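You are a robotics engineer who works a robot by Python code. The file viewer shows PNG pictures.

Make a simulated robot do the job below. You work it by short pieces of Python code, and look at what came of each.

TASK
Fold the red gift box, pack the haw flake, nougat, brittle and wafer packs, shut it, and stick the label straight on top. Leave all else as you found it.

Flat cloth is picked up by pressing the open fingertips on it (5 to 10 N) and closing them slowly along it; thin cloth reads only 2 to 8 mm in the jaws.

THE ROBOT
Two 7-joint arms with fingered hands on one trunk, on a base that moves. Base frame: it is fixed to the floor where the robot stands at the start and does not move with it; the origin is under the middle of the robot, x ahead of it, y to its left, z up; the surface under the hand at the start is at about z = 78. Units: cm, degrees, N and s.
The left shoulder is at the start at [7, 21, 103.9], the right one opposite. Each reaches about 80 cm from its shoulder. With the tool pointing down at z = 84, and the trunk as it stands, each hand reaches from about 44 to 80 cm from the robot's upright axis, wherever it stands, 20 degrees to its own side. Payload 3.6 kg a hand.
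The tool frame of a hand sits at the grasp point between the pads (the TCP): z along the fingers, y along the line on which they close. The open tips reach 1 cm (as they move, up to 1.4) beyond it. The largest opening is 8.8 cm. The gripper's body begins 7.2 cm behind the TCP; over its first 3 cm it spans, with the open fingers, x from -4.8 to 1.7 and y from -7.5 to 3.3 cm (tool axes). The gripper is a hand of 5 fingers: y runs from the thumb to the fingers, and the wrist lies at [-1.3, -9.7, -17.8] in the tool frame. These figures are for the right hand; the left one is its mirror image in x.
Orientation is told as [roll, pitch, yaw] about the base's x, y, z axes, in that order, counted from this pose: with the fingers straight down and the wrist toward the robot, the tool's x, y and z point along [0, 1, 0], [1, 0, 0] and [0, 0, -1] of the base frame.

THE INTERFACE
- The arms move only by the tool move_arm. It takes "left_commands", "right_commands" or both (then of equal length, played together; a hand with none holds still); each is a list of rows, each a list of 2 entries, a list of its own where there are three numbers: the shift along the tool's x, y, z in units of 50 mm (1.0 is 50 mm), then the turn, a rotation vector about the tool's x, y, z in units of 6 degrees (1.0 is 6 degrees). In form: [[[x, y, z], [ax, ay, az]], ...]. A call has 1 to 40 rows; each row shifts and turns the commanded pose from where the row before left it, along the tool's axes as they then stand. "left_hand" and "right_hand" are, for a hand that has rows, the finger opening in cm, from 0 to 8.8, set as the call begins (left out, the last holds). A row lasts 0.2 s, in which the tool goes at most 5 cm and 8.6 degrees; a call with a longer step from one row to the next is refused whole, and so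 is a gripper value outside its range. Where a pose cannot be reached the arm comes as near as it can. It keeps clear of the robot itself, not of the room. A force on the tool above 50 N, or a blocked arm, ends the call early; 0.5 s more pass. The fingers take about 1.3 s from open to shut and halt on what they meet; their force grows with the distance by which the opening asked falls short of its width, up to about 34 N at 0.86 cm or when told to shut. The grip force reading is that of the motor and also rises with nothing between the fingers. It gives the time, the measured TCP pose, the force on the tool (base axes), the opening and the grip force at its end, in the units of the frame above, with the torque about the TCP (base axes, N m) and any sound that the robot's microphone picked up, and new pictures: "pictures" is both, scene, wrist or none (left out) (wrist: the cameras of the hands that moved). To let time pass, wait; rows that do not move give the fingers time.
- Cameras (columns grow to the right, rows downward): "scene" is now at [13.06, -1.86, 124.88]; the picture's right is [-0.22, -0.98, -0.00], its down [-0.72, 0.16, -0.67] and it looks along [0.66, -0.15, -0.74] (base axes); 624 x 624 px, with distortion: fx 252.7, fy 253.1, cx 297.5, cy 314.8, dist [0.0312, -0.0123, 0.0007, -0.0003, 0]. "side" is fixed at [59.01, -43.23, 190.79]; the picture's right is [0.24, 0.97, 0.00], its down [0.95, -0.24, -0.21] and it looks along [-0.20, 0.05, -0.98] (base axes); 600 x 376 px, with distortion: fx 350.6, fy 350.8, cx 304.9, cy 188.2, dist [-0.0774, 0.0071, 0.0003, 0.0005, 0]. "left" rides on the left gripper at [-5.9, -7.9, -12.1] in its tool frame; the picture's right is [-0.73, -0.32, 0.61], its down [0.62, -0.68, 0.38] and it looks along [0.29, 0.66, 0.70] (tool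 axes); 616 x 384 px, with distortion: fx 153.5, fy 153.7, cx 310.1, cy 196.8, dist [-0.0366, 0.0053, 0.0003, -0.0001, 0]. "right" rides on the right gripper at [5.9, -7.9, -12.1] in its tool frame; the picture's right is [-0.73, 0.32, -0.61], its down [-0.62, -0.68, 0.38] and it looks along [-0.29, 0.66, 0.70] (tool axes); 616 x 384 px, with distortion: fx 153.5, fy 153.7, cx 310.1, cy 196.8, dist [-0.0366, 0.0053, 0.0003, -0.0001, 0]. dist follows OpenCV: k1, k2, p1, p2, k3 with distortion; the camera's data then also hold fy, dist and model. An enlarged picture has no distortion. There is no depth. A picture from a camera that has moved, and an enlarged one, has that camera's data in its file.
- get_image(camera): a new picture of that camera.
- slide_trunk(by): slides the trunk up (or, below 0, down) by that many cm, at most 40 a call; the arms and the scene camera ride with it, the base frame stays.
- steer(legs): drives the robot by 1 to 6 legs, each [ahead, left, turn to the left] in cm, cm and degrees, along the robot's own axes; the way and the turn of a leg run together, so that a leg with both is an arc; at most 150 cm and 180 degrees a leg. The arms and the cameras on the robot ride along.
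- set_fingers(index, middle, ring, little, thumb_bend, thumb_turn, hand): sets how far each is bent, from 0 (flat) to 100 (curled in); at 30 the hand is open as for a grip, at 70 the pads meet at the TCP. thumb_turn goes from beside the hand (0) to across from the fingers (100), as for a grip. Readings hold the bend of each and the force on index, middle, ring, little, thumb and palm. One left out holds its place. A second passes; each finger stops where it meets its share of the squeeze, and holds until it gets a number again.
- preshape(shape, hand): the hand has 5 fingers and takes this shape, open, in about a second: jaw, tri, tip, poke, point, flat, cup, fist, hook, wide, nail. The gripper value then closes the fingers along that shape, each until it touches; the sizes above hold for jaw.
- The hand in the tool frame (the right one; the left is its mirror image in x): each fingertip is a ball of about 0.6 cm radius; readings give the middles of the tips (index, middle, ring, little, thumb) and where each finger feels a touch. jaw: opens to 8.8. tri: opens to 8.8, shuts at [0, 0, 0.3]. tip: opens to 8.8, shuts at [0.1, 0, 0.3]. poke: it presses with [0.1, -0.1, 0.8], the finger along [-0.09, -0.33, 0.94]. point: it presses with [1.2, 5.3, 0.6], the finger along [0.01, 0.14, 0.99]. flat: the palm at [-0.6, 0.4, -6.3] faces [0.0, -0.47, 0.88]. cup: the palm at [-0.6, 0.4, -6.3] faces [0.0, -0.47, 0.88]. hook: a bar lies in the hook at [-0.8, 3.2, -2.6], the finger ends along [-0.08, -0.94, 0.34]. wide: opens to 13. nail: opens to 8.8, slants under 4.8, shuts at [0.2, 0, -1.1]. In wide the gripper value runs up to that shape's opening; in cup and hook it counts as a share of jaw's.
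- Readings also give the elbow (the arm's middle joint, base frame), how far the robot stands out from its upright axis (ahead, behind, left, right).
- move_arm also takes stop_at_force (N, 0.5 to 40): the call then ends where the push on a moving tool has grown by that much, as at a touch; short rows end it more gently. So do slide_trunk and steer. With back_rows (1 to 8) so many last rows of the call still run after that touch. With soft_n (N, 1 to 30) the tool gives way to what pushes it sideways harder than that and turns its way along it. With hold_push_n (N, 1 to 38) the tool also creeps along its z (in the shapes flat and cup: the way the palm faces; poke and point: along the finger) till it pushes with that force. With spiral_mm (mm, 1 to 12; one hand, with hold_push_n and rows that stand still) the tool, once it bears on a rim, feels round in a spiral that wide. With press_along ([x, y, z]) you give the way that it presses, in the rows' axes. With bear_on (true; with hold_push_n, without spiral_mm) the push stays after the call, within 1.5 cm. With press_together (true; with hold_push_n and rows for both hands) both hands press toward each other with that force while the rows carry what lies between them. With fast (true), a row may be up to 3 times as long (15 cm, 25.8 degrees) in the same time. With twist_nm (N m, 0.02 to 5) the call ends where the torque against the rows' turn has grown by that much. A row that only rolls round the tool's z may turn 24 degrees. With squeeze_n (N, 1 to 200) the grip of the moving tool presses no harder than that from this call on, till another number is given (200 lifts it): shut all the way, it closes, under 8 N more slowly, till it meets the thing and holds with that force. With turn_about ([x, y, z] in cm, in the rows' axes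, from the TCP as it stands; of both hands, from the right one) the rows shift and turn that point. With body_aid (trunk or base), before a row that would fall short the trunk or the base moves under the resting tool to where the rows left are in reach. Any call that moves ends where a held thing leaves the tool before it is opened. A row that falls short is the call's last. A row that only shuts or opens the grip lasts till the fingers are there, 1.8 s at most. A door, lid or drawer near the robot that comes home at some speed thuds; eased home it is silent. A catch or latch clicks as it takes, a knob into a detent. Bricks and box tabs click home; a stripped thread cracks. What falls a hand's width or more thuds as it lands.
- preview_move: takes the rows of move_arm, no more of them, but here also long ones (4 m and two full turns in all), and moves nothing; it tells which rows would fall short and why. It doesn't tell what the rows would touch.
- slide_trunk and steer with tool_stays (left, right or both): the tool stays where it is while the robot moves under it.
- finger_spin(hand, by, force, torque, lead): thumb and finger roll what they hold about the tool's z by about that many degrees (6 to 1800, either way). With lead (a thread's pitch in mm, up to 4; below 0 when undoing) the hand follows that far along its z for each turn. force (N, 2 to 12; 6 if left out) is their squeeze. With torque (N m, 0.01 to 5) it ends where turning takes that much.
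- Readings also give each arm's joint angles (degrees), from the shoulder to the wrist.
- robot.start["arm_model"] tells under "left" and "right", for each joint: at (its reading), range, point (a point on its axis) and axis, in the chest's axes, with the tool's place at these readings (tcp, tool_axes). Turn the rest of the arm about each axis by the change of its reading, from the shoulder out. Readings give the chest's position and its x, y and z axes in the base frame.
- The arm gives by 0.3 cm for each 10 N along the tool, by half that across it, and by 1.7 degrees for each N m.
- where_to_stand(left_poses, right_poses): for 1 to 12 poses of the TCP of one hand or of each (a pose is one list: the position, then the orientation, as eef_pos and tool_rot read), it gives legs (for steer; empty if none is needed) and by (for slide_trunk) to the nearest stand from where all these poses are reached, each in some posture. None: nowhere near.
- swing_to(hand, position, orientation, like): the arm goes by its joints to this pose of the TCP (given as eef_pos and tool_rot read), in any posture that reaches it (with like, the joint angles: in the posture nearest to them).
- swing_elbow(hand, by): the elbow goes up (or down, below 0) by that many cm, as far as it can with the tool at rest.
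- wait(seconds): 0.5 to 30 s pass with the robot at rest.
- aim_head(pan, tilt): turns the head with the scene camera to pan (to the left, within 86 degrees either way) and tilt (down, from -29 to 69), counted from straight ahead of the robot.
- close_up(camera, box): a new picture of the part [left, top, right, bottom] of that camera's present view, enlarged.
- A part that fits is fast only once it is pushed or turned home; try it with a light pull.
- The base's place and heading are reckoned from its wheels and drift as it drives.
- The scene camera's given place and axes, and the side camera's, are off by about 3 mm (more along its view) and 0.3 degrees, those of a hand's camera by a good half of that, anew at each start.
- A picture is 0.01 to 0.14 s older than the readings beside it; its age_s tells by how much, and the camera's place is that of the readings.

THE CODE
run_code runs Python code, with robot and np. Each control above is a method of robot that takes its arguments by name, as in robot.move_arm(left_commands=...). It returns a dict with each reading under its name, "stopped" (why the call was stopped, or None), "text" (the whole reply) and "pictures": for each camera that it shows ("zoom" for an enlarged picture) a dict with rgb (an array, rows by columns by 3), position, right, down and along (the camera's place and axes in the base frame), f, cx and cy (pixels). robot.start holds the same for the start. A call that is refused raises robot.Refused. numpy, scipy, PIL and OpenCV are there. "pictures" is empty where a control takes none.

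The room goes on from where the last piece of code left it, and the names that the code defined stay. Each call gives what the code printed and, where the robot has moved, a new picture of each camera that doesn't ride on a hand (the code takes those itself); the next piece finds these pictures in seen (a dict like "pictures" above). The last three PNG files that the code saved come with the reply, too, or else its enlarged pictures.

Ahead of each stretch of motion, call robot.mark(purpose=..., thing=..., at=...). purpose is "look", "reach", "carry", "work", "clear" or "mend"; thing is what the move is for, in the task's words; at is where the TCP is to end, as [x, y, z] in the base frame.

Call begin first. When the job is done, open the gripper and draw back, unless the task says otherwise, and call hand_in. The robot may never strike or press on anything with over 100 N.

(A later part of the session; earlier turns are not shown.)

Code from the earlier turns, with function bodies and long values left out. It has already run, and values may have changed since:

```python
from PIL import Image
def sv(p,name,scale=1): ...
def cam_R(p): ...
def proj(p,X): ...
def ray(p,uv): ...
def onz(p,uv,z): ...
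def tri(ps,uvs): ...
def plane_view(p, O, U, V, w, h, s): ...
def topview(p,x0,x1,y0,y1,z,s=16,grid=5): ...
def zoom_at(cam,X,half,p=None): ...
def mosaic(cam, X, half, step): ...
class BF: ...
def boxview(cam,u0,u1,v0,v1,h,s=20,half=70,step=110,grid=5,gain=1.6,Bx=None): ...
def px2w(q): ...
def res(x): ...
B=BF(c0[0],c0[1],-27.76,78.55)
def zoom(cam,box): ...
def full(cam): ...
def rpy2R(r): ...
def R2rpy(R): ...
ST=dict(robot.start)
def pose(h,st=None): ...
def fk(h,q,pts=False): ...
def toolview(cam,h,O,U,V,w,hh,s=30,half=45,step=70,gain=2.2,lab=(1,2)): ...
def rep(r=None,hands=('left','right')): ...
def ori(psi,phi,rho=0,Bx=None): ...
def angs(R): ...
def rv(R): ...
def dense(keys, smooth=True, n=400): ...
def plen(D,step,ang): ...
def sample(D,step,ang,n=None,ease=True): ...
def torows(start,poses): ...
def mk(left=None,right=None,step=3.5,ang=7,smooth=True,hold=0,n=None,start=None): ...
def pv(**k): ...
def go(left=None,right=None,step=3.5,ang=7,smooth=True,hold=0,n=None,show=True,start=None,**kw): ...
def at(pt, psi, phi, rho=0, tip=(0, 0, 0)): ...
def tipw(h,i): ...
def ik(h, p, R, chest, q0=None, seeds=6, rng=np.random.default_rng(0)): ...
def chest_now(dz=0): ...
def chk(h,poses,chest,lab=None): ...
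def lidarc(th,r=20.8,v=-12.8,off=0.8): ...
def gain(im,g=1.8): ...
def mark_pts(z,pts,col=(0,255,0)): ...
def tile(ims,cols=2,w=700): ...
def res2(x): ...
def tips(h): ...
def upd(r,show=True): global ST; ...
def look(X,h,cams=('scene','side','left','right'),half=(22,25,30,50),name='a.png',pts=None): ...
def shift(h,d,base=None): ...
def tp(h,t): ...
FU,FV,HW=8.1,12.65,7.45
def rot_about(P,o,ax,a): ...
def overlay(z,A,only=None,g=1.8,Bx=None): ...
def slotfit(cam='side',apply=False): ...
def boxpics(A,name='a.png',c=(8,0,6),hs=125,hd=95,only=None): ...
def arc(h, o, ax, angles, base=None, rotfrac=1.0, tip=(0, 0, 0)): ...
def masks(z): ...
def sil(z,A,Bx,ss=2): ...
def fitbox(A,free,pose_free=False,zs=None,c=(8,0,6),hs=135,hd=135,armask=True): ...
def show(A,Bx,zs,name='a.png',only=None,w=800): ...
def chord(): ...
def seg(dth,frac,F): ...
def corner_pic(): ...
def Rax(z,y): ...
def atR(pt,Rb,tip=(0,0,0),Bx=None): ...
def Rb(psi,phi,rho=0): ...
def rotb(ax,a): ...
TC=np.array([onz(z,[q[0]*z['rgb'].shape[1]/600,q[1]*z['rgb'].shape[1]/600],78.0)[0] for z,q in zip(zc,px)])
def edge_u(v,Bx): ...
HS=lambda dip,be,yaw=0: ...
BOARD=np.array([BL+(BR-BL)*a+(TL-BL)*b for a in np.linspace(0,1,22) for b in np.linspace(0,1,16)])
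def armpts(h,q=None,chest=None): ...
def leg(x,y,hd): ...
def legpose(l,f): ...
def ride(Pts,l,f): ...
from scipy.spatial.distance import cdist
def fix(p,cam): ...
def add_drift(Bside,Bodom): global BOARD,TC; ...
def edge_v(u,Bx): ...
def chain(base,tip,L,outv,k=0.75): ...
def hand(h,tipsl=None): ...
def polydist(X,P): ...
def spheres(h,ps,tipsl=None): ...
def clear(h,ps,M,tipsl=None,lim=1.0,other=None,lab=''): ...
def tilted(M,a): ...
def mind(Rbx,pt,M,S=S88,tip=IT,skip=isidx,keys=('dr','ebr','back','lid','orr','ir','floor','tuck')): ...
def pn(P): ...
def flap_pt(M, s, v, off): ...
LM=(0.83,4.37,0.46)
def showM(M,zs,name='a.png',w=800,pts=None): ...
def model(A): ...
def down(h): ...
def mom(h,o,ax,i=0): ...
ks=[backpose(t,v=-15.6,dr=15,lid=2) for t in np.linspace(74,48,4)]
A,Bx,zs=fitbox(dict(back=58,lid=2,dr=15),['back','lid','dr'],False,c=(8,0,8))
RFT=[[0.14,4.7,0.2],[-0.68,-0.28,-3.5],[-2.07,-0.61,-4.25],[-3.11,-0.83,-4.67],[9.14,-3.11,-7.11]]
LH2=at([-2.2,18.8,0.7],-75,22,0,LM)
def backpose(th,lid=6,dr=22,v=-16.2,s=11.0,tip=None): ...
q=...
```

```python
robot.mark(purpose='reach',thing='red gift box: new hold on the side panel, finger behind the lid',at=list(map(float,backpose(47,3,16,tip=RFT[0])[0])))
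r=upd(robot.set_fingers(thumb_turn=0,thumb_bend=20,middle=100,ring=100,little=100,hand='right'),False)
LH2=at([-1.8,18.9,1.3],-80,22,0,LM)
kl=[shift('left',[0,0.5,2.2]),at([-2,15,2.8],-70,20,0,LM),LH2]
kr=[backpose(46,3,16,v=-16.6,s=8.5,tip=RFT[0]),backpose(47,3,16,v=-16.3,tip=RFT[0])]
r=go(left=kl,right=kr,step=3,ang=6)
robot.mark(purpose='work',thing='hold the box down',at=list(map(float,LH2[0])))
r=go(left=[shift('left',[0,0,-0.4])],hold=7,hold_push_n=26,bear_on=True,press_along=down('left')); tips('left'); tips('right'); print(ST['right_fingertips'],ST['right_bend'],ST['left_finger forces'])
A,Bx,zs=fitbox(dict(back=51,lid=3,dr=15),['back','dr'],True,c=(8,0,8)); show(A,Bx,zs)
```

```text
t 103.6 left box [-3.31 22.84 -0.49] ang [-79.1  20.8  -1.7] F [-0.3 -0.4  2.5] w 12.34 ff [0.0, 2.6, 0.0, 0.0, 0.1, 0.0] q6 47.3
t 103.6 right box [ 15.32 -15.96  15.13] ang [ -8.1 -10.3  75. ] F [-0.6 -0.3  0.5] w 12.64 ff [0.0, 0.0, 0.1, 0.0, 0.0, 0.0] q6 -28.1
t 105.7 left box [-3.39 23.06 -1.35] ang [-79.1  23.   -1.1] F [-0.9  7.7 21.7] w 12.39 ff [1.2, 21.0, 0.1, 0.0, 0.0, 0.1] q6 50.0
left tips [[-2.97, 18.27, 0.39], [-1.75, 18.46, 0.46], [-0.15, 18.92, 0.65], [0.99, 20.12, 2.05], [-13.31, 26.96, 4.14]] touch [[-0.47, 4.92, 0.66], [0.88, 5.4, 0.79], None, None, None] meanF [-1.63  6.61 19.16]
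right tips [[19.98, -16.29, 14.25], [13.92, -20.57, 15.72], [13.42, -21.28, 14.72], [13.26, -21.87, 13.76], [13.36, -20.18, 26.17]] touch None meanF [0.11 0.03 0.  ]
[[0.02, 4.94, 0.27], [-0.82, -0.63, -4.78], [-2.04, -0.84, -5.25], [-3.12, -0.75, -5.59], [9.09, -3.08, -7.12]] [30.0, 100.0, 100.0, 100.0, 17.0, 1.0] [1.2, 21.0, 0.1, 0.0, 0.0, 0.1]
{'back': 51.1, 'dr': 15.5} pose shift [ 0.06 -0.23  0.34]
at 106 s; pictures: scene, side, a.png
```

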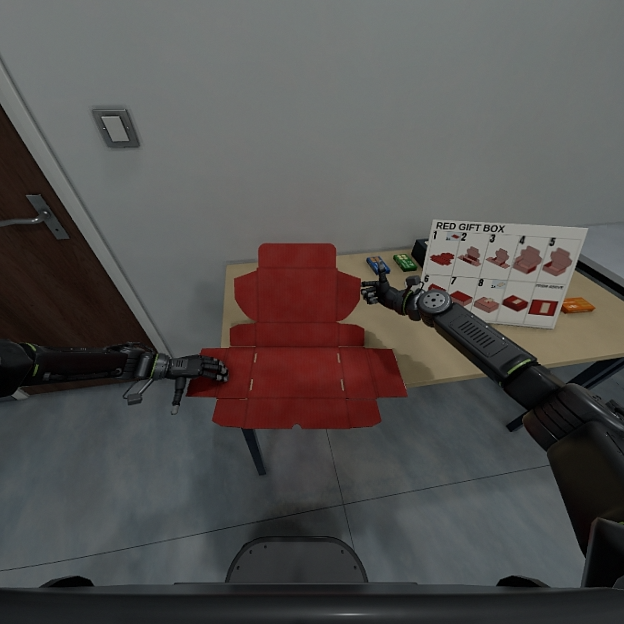

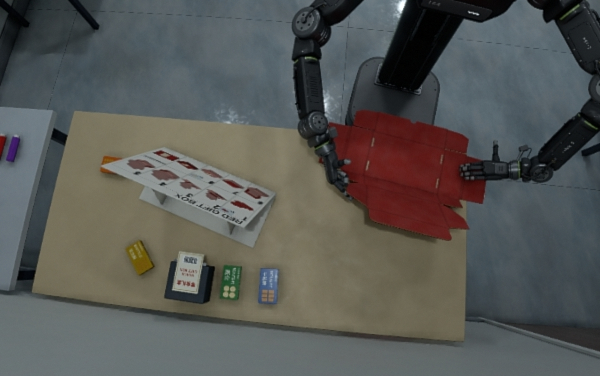

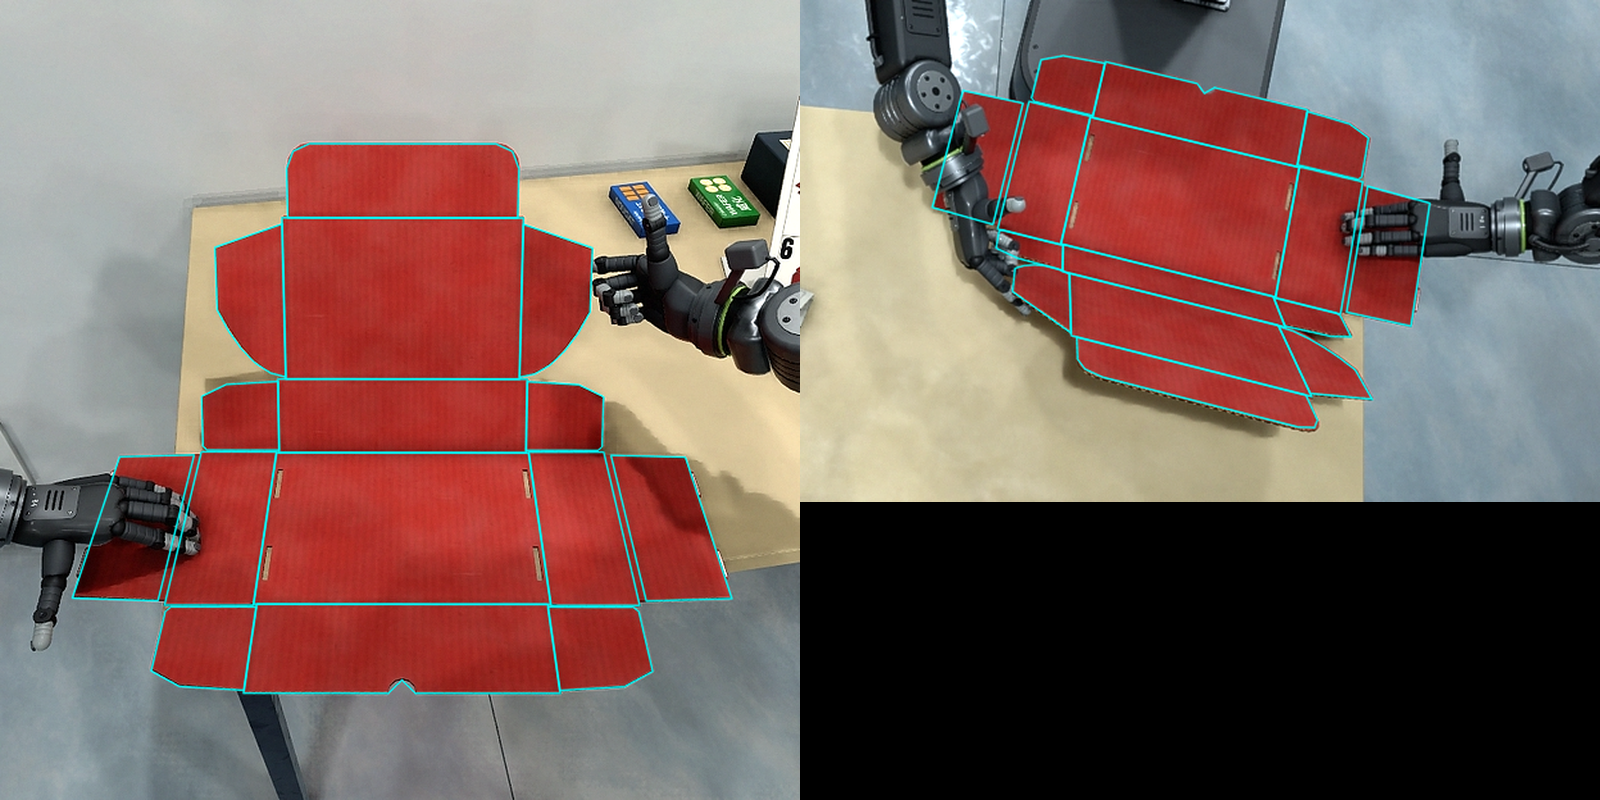

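```python
B.set(Bx.x,Bx.y,Bx.a)
ks=[backpose(t,np.interp(t,[50,120],[3,6]),np.interp(t,[50,120],[16,20])) for t in np.linspace(58,148,11)]
robot.mark(purpose='work',thing='crease the back wall flat',at=list(map(float,ks[-1][0])))
r=go(right=ks,step=2,ang=4,hold=3); tips('right'); rep(); mom('right',[FU,0,0],[0,-1,0])
A1,Bx,zs=fitbox(dict(back=148,lid=7,dr=20),['back','lid','dr'],True,c=(-2,0,6)); show(A1,Bx,zs)
```

```text
t 110.1 right box [-13.41 -15.94   7.02] ang [-4.7 10.4 70.9] F [ 1.5 -0.1  2.7] w 12.6 ff [2.5, 0.0, 0.0, 0.0, 0.1, 0.1] q6 -19.9
right tips [[-8.26, -16.21, 8.2], [-14.56, -20.65, 7.68], [-14.65, -21.48, 6.66], [-14.46, -22.18, 5.78], [-18.7, -19.27, 17.2]] touch [[-0.05, 4.98, 0.37], None, None, None, None] meanF [1.9  0.29 2.34]
t 110.1 left box [-3.35 23.16 -1.59] ang [-79.5  23.3  -1. ] F [-1.2  6.3 25. ] w 12.48 ff [2.8, 21.0, 1.0, 0.0, 0.0, 0.0] q6 50.6
t 110.1 right box [-13.41 -15.94   7.02] ang [-4.7 10.4 70.9] F [ 1.5 -0.1  2.7] w 12.6 ff [2.5, 0.0, 0.0, 0.0, 0.1, 0.1] q6 -19.9
contact [ -8.47 -16.01   7.75] F on box [-1.9  -0.29 -2.34] moment Ncm 53.4903132601455
{'back': 140.4, 'lid': 11.6, 'dr': 25.7} pose shift [-0.56 -0.28 -1.87]
at 110 s; pictures: scene, side, a.png
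```

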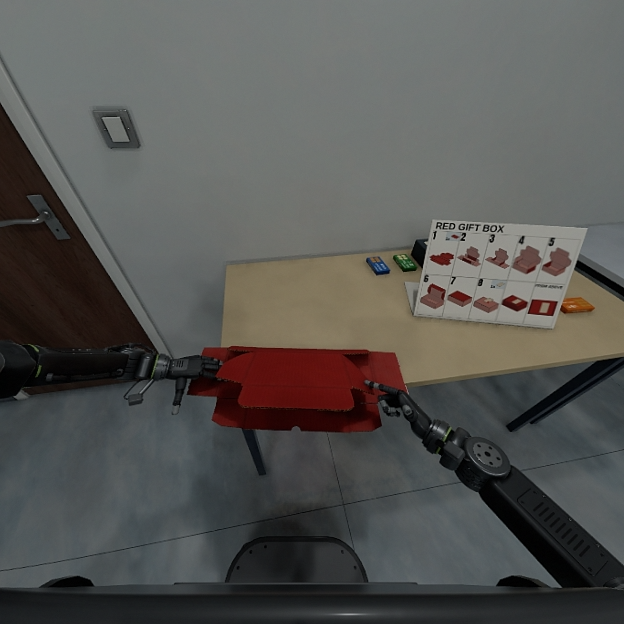

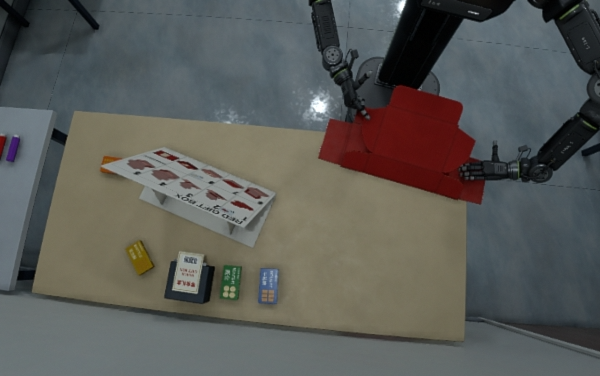

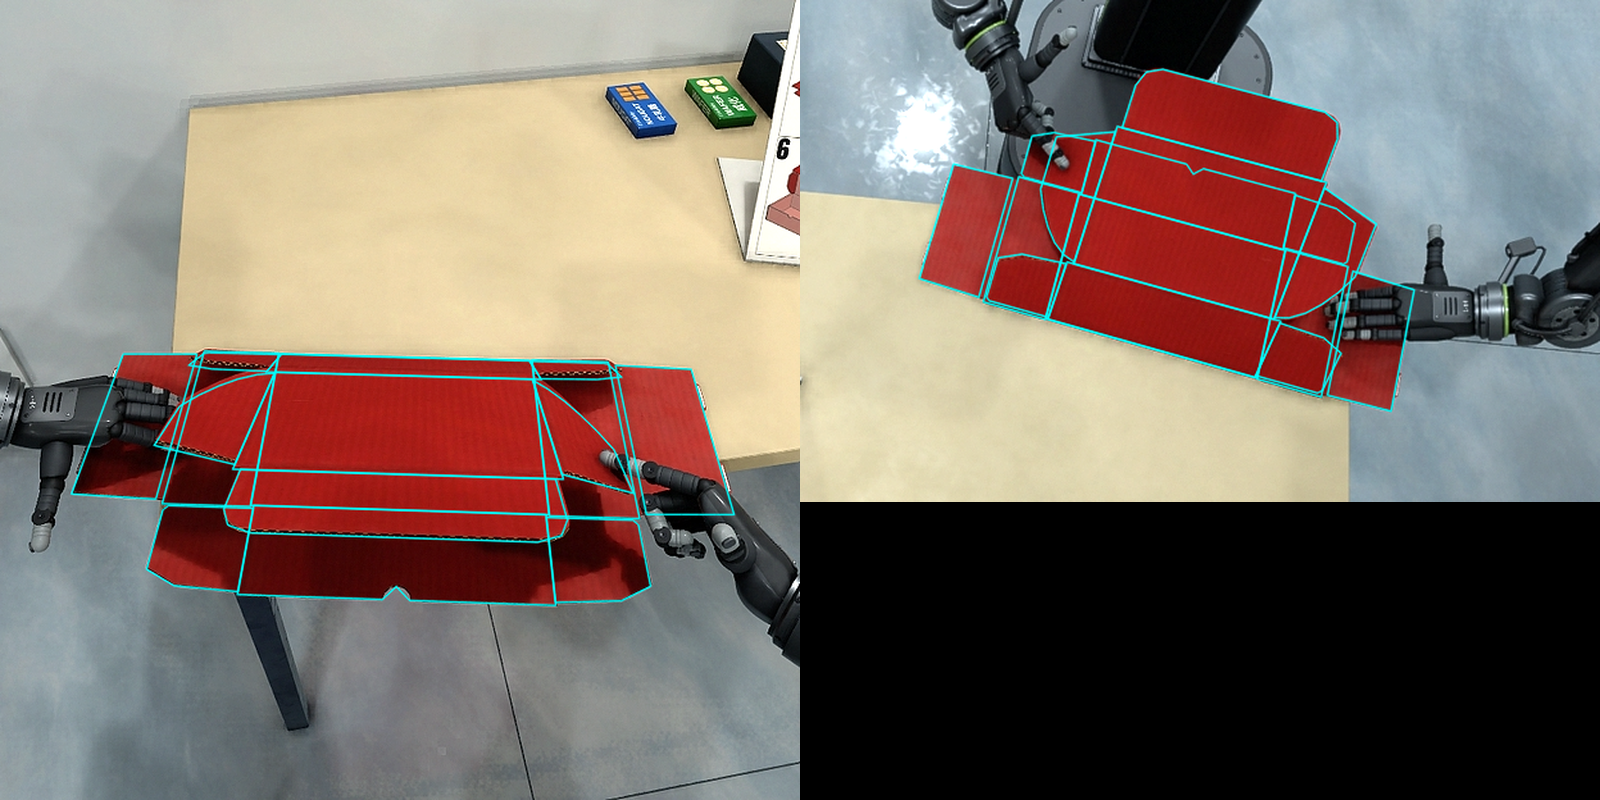

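```python
B.set(Bx.x,Bx.y,Bx.a)
print(ST['left_touch'],ST['right_finger forces'])
r=upd(robot.wait(seconds=2),False); mom('right',[FU,0,0],[0,-1,0]); print(ST['right_finger forces'])
r=upd(robot.wait(seconds=4),False); mom('right',[FU,0,0],[0,-1,0]); print(ST['right_finger forces'])
zs=[zoom_at('right',B.w([3,-12,3]),90),zoom_at('left',B.w([3,14,3]),110),zoom_at('scene',B.w([4,-15,3]),35),zoom_at('scene',B.w([4,15,3]),35)]
tile([overlay(z,A1,only=('back','ebr','ebl','lid','dr','dl'),g=2.2) for z in zs],w=800).save('a.png')
```

```text
[[-0.53, 5.17, 0.54], [0.95, 5.65, 0.73], [2.29, 4.96, 0.39], None, None] [2.5, 0.0, 0.0, 0.0, 0.1, 0.1]
contact [ -7.49 -15.87   7.76] F on box [-1.29  0.13 -2.47] moment Ncm 48.525813429233004
[2.2, 0.1, 0.1, 0.0, 0.0, 0.1]
contact [ -7.46 -15.9    7.81] F on box [-1.28  0.18 -2.14] moment Ncm 43.32982733987492
[2.3, 0.0, 0.1, 0.0, 0.0, 0.0]
at 116 s; pictures: scene, side, a.png
```

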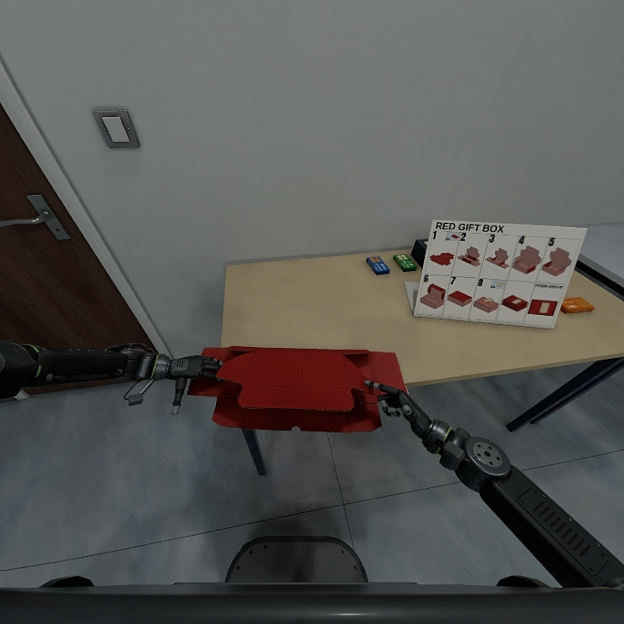

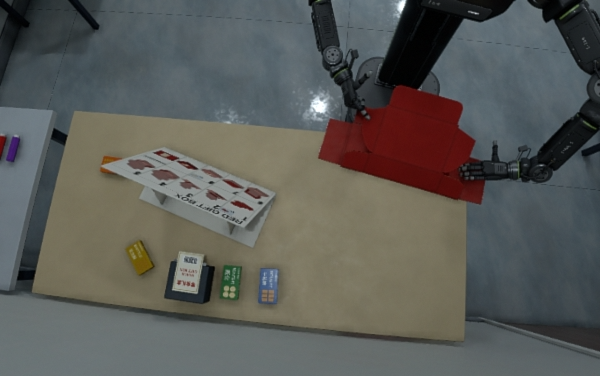

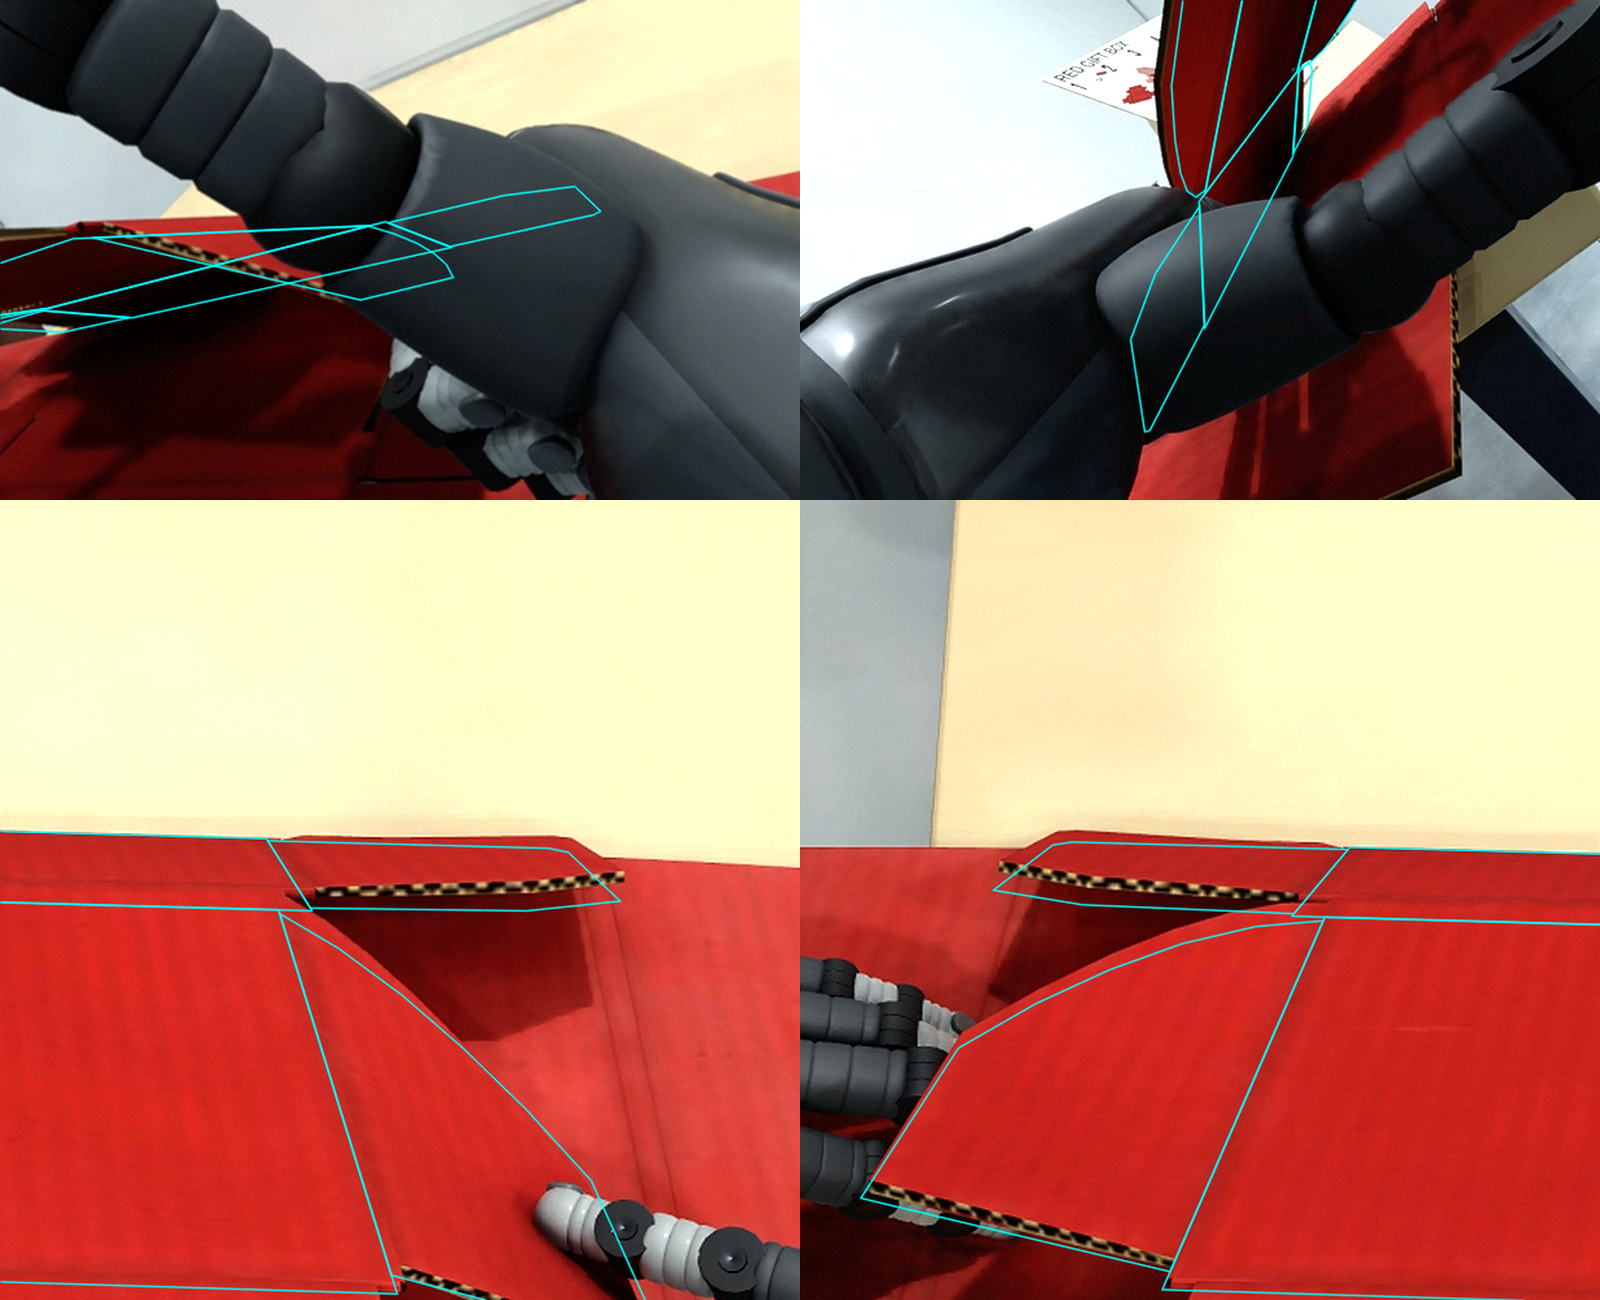

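```python
ks=[backpose(t,np.interp(t,[50,140],[5,11]),np.interp(t,[50,140],[16,23]),v=-16.1) for t in np.linspace(132,52,10)]
robot.mark(purpose='work',thing='let the creased back wall spring up',at=list(map(float,ks[-1][0])))
r=go(right=ks,step=2.2,ang=4,hold=3); tips('right'); rep()
A,Bx,zs=fitbox(dict(back=66,lid=6,dr=15),['back','lid','dr'],True,c=(8,0,8)); show(A,Bx,zs)
```

```text
t 121.2 right box [ 13.04 -15.39  15.84] ang [-7.2 -9.3 75.2] F [ 0.1 -1.1  0.2] w 12.6 ff [0.7, 1.2, 0.1, 0.0, 0.0, 0.0] q6 -20.3
right tips [[17.89, -15.83, 15.05], [11.96, -20.24, 16.38], [11.42, -20.82, 15.35], [11.27, -21.41, 14.39], [11.15, -19.75, 26.81]] touch [[0.67, 3.3, -2.65], [-0.98, 2.45, -2.13], None, None, None] meanF [ 0.19 -0.64  0.26]
t 121.2 left box [-3.46 23.45 -1.59] ang [-77.7  23.5  -1. ] F [-2.4  5.4 26.6] w 12.48 ff [3.4, 20.8, 1.4, 0.0, 0.1, 0.0] q6 51.0
t 121.2 right box [ 13.04 -15.39  15.84] ang [-7.2 -9.3 75.2] F [ 0.1 -1.1  0.2] w 12.6 ff [0.7, 1.2, 0.1, 0.0, 0.0, 0.0] q6 -20.3
{'back': 56.5, 'lid': 5.7, 'dr': 23.1} pose shift [-0.1  -0.09 -0.32]
at 121 s; pictures: scene, side, a.png
```

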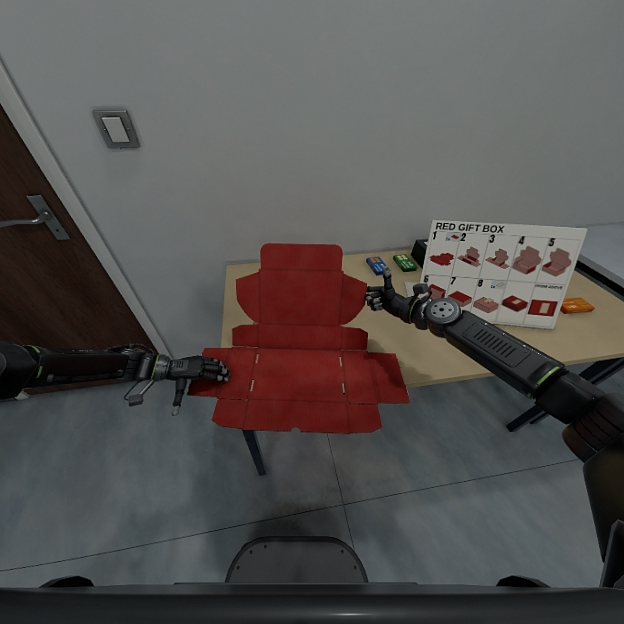

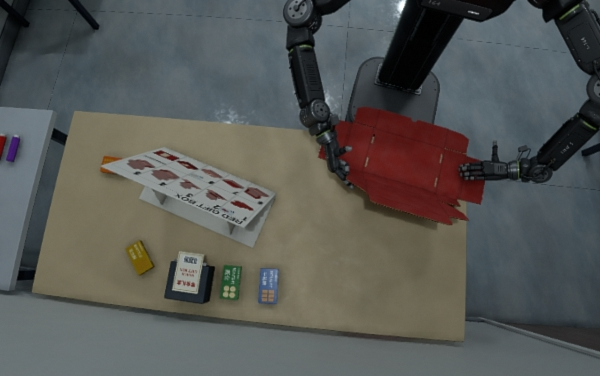

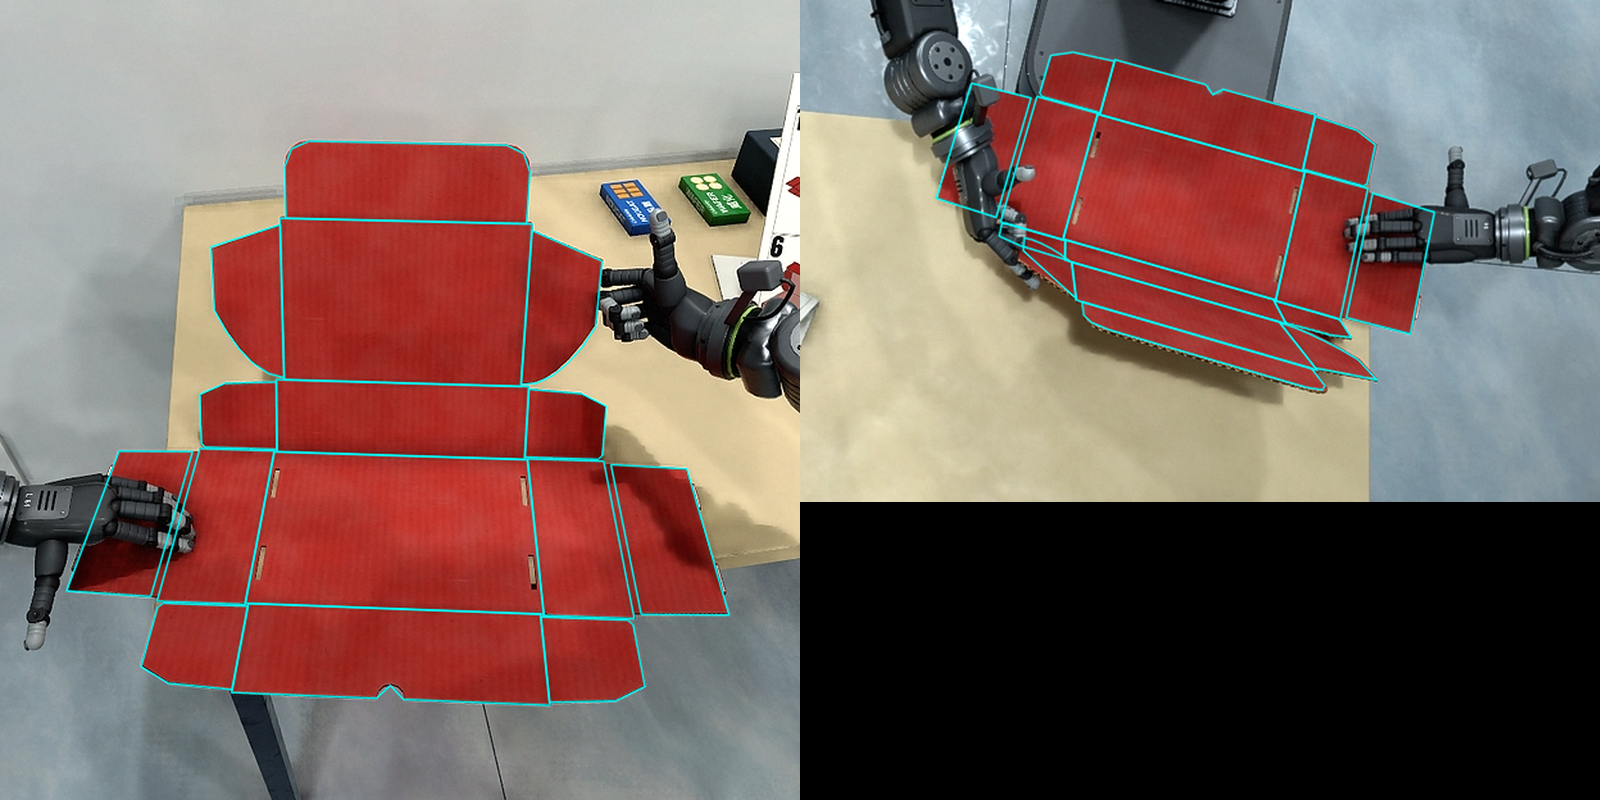

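```python
B.set(Bx.x,Bx.y,Bx.a)
tg=shift('right',[-0.3,-5,0])
robot.mark(purpose='clear',thing='red gift box lid',at=list(map(float,tg[0])))
r=go(right=[tg],step=2,hold=2); tips('right')
A,Bx,zs=fitbox(dict(back=60,lid=6,dr=15),['back','lid','dr'],True,c=(8,0,8)); B.set(Bx.x,Bx.y,Bx.a); print([round(edge_u(v,B),1) for v in(20,12.6,0,-12.6,-24,-28)],[round(edge_v(u,B),1) for u in(-8,0,8)]); tile([gain(zoom_at('right',B.w([10,-12,5]),120)['rgb'],1.8)],cols=1,w=1000).save('a.png')
```

```text
t 122.5 right box [ 12.67 -20.23  16.03] ang [-7.1 -9.4 75.3] F [-0.1  0.2  0.2] w 12.59 ff [0.1, 0.0, 0.0, 0.0, 0.0, 0.0] q6 -27.6
right tips [[17.52, -20.66, 15.23], [11.59, -25.0, 16.55], [11.05, -25.67, 15.53], [10.91, -26.26, 14.57], [10.81, -24.61, 26.99]] touch None meanF [0.09 0.06 0.24]
{'back': 56.7, 'lid': 5.3, 'dr': 15.7} pose shift [-0.    0.02 -0.04]
[np.float64(-11.3), np.float64(-9.9), np.float64(-7.4), np.float64(-4.9), np.float64(-2.7), np.float64(-1.9)] [np.float64(20.6), np.float64(22.1), np.float64(23.7)]
at 123 s; pictures: scene, side, a.png
```

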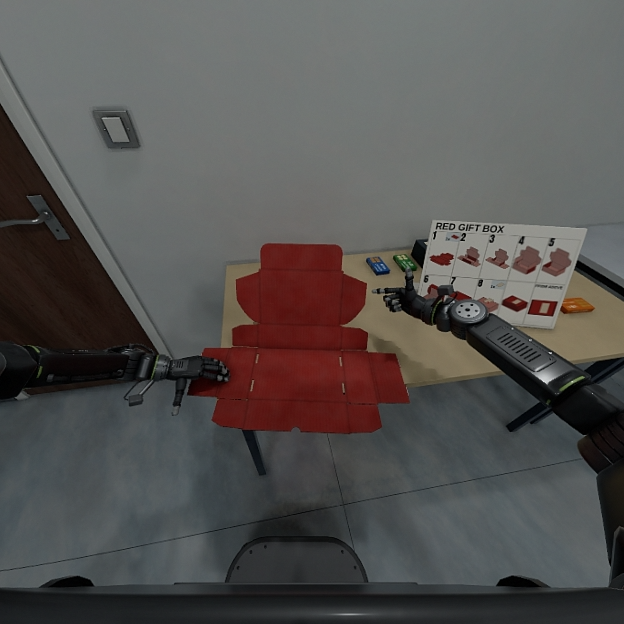

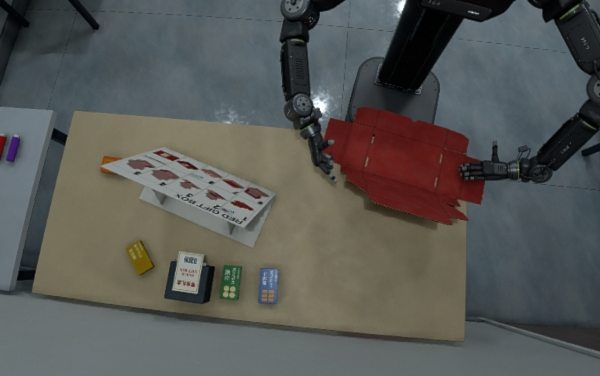

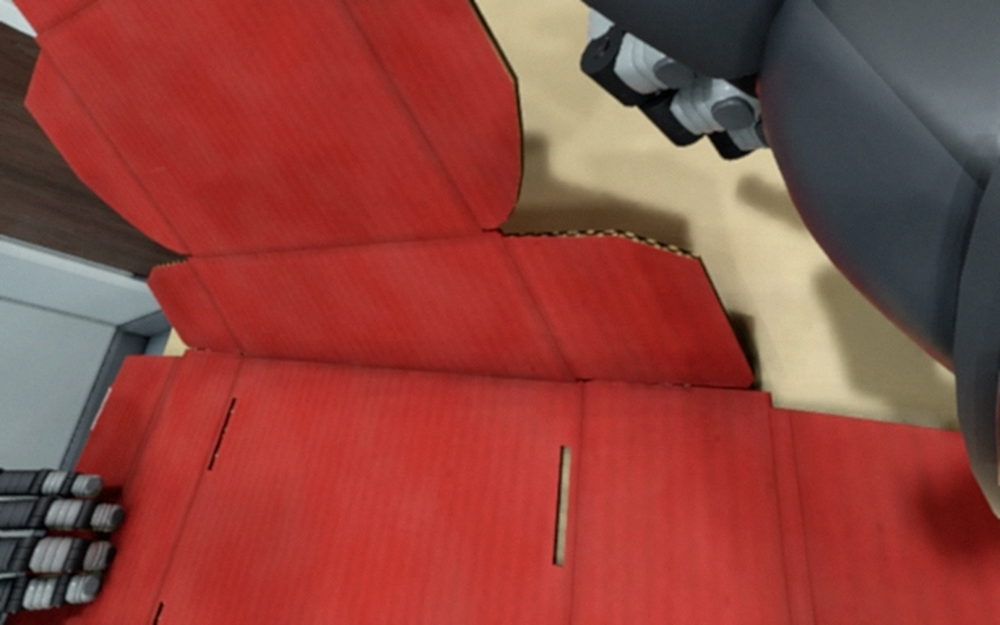

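```python
JAW88=[[0.5,4.92,0.23],[-0.9,4.92,0.32],[-2.36,5.04,-0.04],[-3.61,4.8,-1.59],[-0.02,-5.04,0.08]]
def JAW(w):
    f=1-w/8.8; sh=np.array([[0.5,0.6,0.3],[-0.9,0.6,0.3],[-2.3,0.6,0],[-3.6,0.8,-1],[0,-0.7,0.3]]); T=np.array(JAW88)*(1-f)+sh*f; T[:,2]+=1.2*f*(1-f); return T
def chkpath(h,keys,M,tipsl=None,every=2,lim=0.8,start=None,other=None,step=3.5,ang=7):
    P=sample(dense([start or pose(h)]+keys),step,ang); worst={}
    Tq=B.b(TC[[0,1,3,2]]); Bb=B.b(BOARD)
    for j,ps in enumerate(P):
        X,r,N=spheres(h,ps,tipsl(j/len(P)) if callable(tipsl) else tipsl); ds={k:polydist(X,Q)-r-0.1 for k,Q in M.items()}
        ds['table']=np.minimum(polydist(X,Tq),polydist(X,Tq-[0,0,2.5]))-r; ds['board']=cdist(X,Bb).min(1)-r-1
        if other is not None: ds['other']=(cdist(X,other[0])-other[1]).min(1)-r
        for k,d in ds.items():
            i=d.argmin()
            if d[i]<min(lim,worst.get(k,(9,))[0]): worst[k]=(round(float(d[i]),1),N[i],'%d/%d'%(j+1,len(P)))
    print(h,len(P),'rows; near:',worst)
AS=dict(back=56.7,lid=5.3,dr=15.7)
RH=at([3.5,-0.5,1.5],78,1,0,JAW88[1])
kr=[atR([12,-23,14],Rb(5,-10,62),JAW88[0]),atR([3,-14,9],Rb(45,-3,25),JAW88[0]),RH]
chkpath('right',kr,model(AS),JAW88)
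T5=JAW(5); TH5=T5[4]*[-1,1,1]
LS=at([-18.5,7,-2.2],-15,45,0,TH5)
kl=[shift('left',[-0.5,0.5,3]),at([-16,19,9],-55,22,0,LM),at([-19,8,7],-25,35,0,LM)]
chkpath('left',kl,model(AS)); pv(left=kl,right=kr)
def frontpose(th,r=6.0,off=0.87,v=7,tip=TH5):
    t=np.radians(th); return at([-FU-r*np.cos(t)-off*np.sin(t),v,r*np.sin(t)-off*np.cos(t)],np.interp(th,[0,140],[-15,-22]),np.interp(th,[0,40,90,140],[45,38,15,-5]),0,tip)
q=None
for th in(0,30,60,90,120,140):
    ps=frontpose(th,off=0.87+np.interp(th,[0,40],[1.1,0])); q,e,m=ik('left',*ps,chest_now(),q,2)
    clear('left',ps,model({**AS,'front':th}),T5,lim=0.8,other=spheres('right',RH,JAW88)[:2],lab='%d ik %.1f %.0f'%(th,e,m))
clear('right',RH,model({**AS,'front':140}),JAW88,lim=2)
```

```text
right 19 rows; near: {'floor': (0.7, 'middle3', '19/19')}
left 12 rows; near: {}
left hand would fall short: row 14, 15 (row 14: joint 4 at its end (1 is at the shoulder); short by 0.4 cm and 1.0 degrees; another posture of the arm reaches the last pose; with body_aid the robot looks for a place from which the rows are in reach)
left fingertips at the last pose, as now bent (base frame): [[20.9, 12.0, 84.3], [22.0, 12.6, 84.5], [23.1, 13.8, 84.6], [23.6, 15.5, 85.7], [7.6, 16.2, 85.5]]
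right fingertips at the last pose, as now bent (base frame): [[36.5, -4.4, 79.8], [33.3, -9.1, 84.7], [34.1, -10.1, 85.1], [34.9, -10.8, 85.5], [24.3, -4.3, 87.0]]
0 ik 0.0 27 thumb2-front -0.4, thumb3-front -0.1
30 ik 0.0 17 thumb2-front -0.2, thumb3-front -0.1
60 ik 0.0 12 thumb3-front 0.0, thumb2-front 0.2
90 ik 0.0 12 thumb3-front 0.0, thumb2-front 0.6
120 ik 0.0 19 thumb3-front 0.0
140 ik 0.0 25 thumb3-front 0.0
 middle3-floor 0.7, thumb3-floor 0.7, index3-floor 0.8, middle3-table 1.0, ring3-floor 1.0, thumb3-table 1.1, index3-table 1.1, ring3-table 1.4, middle2-floor 1.8
at 123 s; pictures: scene, side
```

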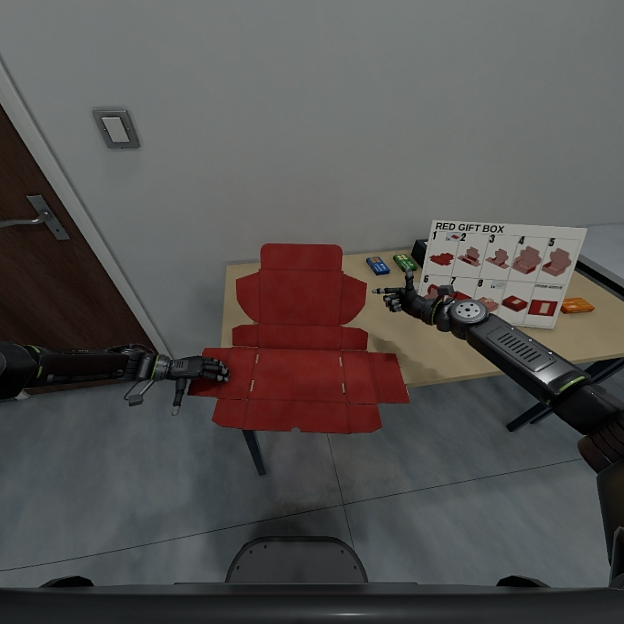

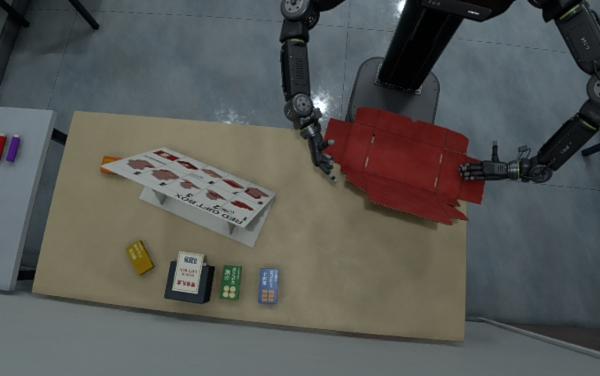

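```python
robot.mark(purpose='reach',thing='hold the box floor with the right hand',at=list(map(float,RH[0])))
r=upd(robot.preshape(shape='jaw',hand='right'),False)
kl=[shift('left',[-0.5,0.3,3.5]),at([-7,13,10],-50,25,0,LM)]
r=go(left=kl,right=kr,right_hand=8.8)
robot.mark(purpose='work',thing='hold the box floor down',at=list(map(float,RH[0])))
r=go(right=[shift('right',[0,0,-0.5])],hold=7,hold_push_n=25,bear_on=True); tips('right')
r=upd(robot.preshape(shape='jaw',hand='left'),False); print(ST['left_fingertips'],ST['right_fingertips']); slotfit('side');slotfit('scene')
kl=[at([-18.5,7.5,1.5],-22,38,0,TH5),at([-17.5,7,-2.0],-15,45,0,TH5),frontpose(0,off=2.0)]
chkpath('left',kl,model(AS),lambda f:JAW(max(5,8.8-8*f)),other=spheres('right',pose('right'))[:2])
pv(left=kl+[frontpose(t,off=0.87+np.interp(t,[0,40],[1.1,0])) for t in range(15,141,15)])
```

```text
t 128.7 left box [-10.1   15.1    7.21] ang [-50.3  21.7   0.8] F [-0.2 -0.4 -0.1] w 12.37 ff [0.0, 0.0, 0.0, 0.0, 0.0, 0.1] q6 -9.8
t 128.7 right box [ 1.76 -5.02  1.81] ang [78.   0.9  0.4] F [0.  0.7 0.6] w 8.43 ff [0.0, 0.0, 0.0, 0.0, 0.0, 0.0] q6 -49.3
t 131.0 right box [ 1.86 -5.06  0.78] ang [77.9  2.1 -0.1] F [-0.  -4.1 25.1] w 8.08 ff [0.0, 17.9, 0.0, 0.0, 6.8, 0.1] q6 -47.6
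right tips [[2.4, -0.12, 0.79], [3.76, -0.41, 0.6], [5.2, -0.64, 0.85], [6.32, -1.25, 2.61], [0.76, -10.21, 0.51]] touch [None, [-0.83, 5.21, 0.95], None, None, [0.17, -5.47, 0.53]] meanF [-0.64 -2.78 21.26]
[[-0.56, 5.04, 0.11], [0.84, 5.01, 0.37], [2.27, 5.05, -0.04], [3.58, 4.63, -1.5], [-0.21, -5.16, 0.06]] [[0.51, 4.94, 0.17], [-0.88, 5.1, 0.31], [-2.34, 5.03, 0.12], [-3.57, 4.73, -1.65], [0.01, -5.12, 0.14]]
side 3 slots: shift [0.11 0.18] turn -0.08
scene 3 slots: shift [-0.02 -0.01] turn 0.23
left 9 rows; near: {'front': (-0.4, 'thumb2', '9/9')}
every row is in reach
left fingertips at the last pose, as now bent (base frame): [[38.6, -1.2, 82.7], [39.7, -0.3, 82.5], [40.8, 0.4, 82.9], [41.5, 1.5, 84.4], [32.8, 7.0, 83.3]]
at 133 s; pictures: scene, side, 433_zoom.png, 434_zoom.png, 435_zoom.png
```

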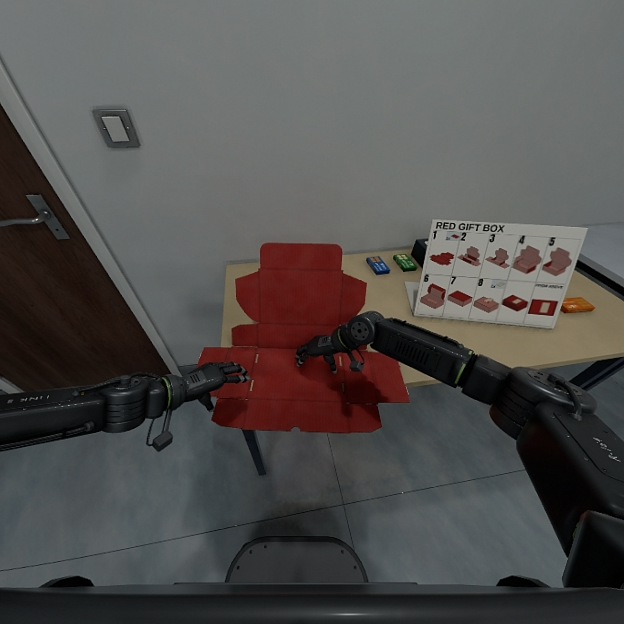

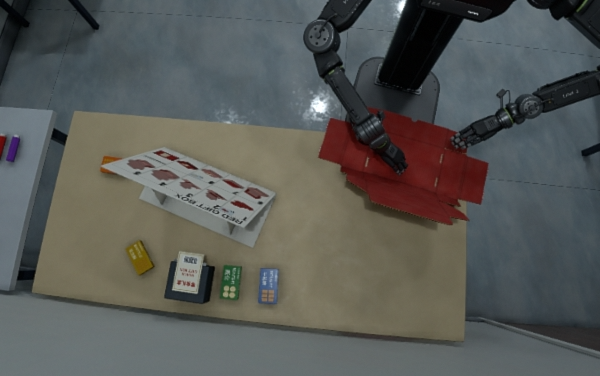

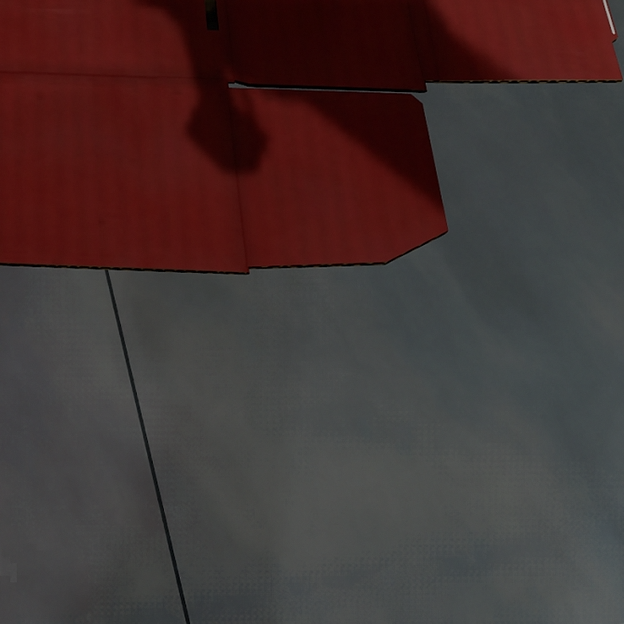

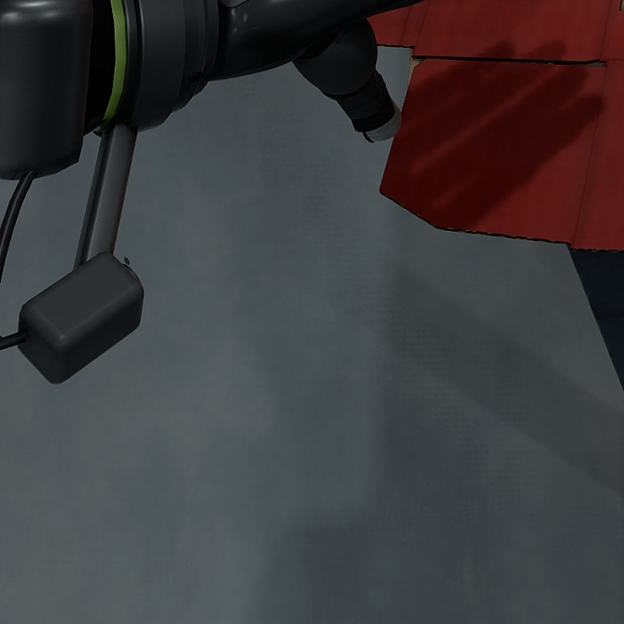

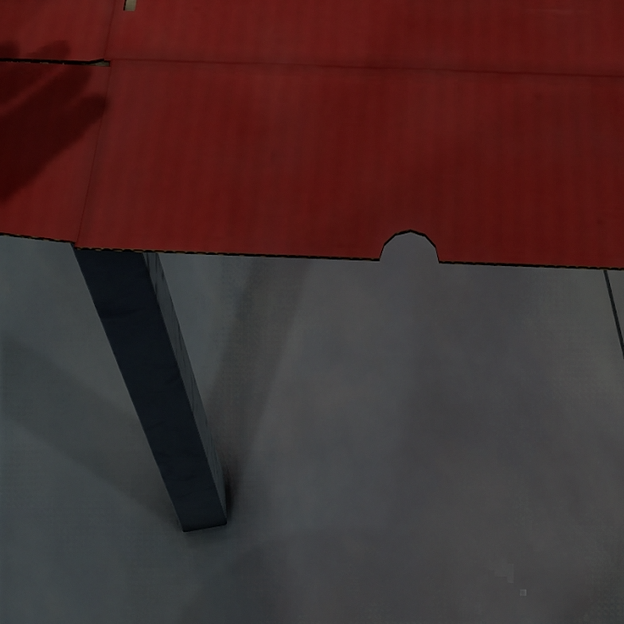

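```python
def nopic(): Image.new('RGB',(8,8)).save('a.png')
robot.mark(purpose='reach',thing='red gift box front wall',at=list(map(float,kl[-1][0])))
r=go(left=kl,left_hand=5.0,step=3); tips('left'); print(ST['left_fingertips'])
TH5=np.array(ST['left_fingertips'][4])
ks=[frontpose(t,off=0.87+np.interp(t,[0,40],[1.1,0]),tip=TH5) for t in np.linspace(12,125,10)]
robot.mark(purpose='work',thing='fold the front wall',at=list(map(float,ks[-1][0])))
r=go(left=ks,step=1.2,ang=5,hold=2); tips('left'); rep(); mom('left',[-FU,0,0],[0,1,0],4)
A,Bx,zs=fitbox({**AS,'front':125},['front'],True,c=(2,0,6)); show(A,Bx,zs)
```

```text
t 135.8 left box [-12.25   6.31   0.34] ang [-14.4  45.   -0.4] F [ 0.3  0.7 -0.3] w 4.9 ff [0.0, 0.0, 0.0, 0.0, 0.1, 0.0] q6 -65.7
left tips [[-10.0, 5.21, 2.23], [-9.65, 6.59, 2.38], [-9.59, 8.01, 2.53], [-9.97, 9.23, 3.08], [-14.2, 6.82, -2.01]] touch None meanF [0. 0. 0.]
[[-0.5, 3.07, 0.4], [0.93, 3.17, 0.28], [2.31, 3.07, -0.04], [3.39, 2.98, -0.92], [0.01, -3.09, 0.23]]
t 139.8 left box [-2.64  6.01  5.86] ang [-21.6   1.3  -0.2] F [-3.5  0.8  0.3] w 4.89 ff [0.0, 0.0, 0.0, 0.0, 3.2, 0.0] q6 -64.0
left tips [[0.04, 4.41, 5.53], [0.65, 5.71, 5.65], [1.06, 7.03, 5.96], [1.1, 8.23, 6.72], [-5.5, 7.16, 5.56]] touch [None, None, None, None, [0.08, -2.84, 0.37]] meanF [-4.21  0.96 -0.47]
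t 139.8 left box [-2.64  6.01  5.86] ang [-21.6   1.3  -0.2] F [-3.5  0.8  0.3] w 4.89 ff [0.0, 0.0, 0.0, 0.0, 3.2, 0.0] q6 -64.0
t 139.8 right box [ 1.89 -5.03  0.81] ang [77.8  2.1  0. ] F [-0.3 -3.1 25.8] w 7.88 ff [0.0, 17.2, 0.0, 0.0, 8.1, 0.1] q6 -47.6
contact [-5.24  7.13  5.43] F on box [ 4.21 -0.96  0.47] moment Ncm 21.521473896169955
{'front': 129.1} pose shift [ 0.    0.08 -0.1 ]
at 140 s; pictures: scene, side, a.png
```

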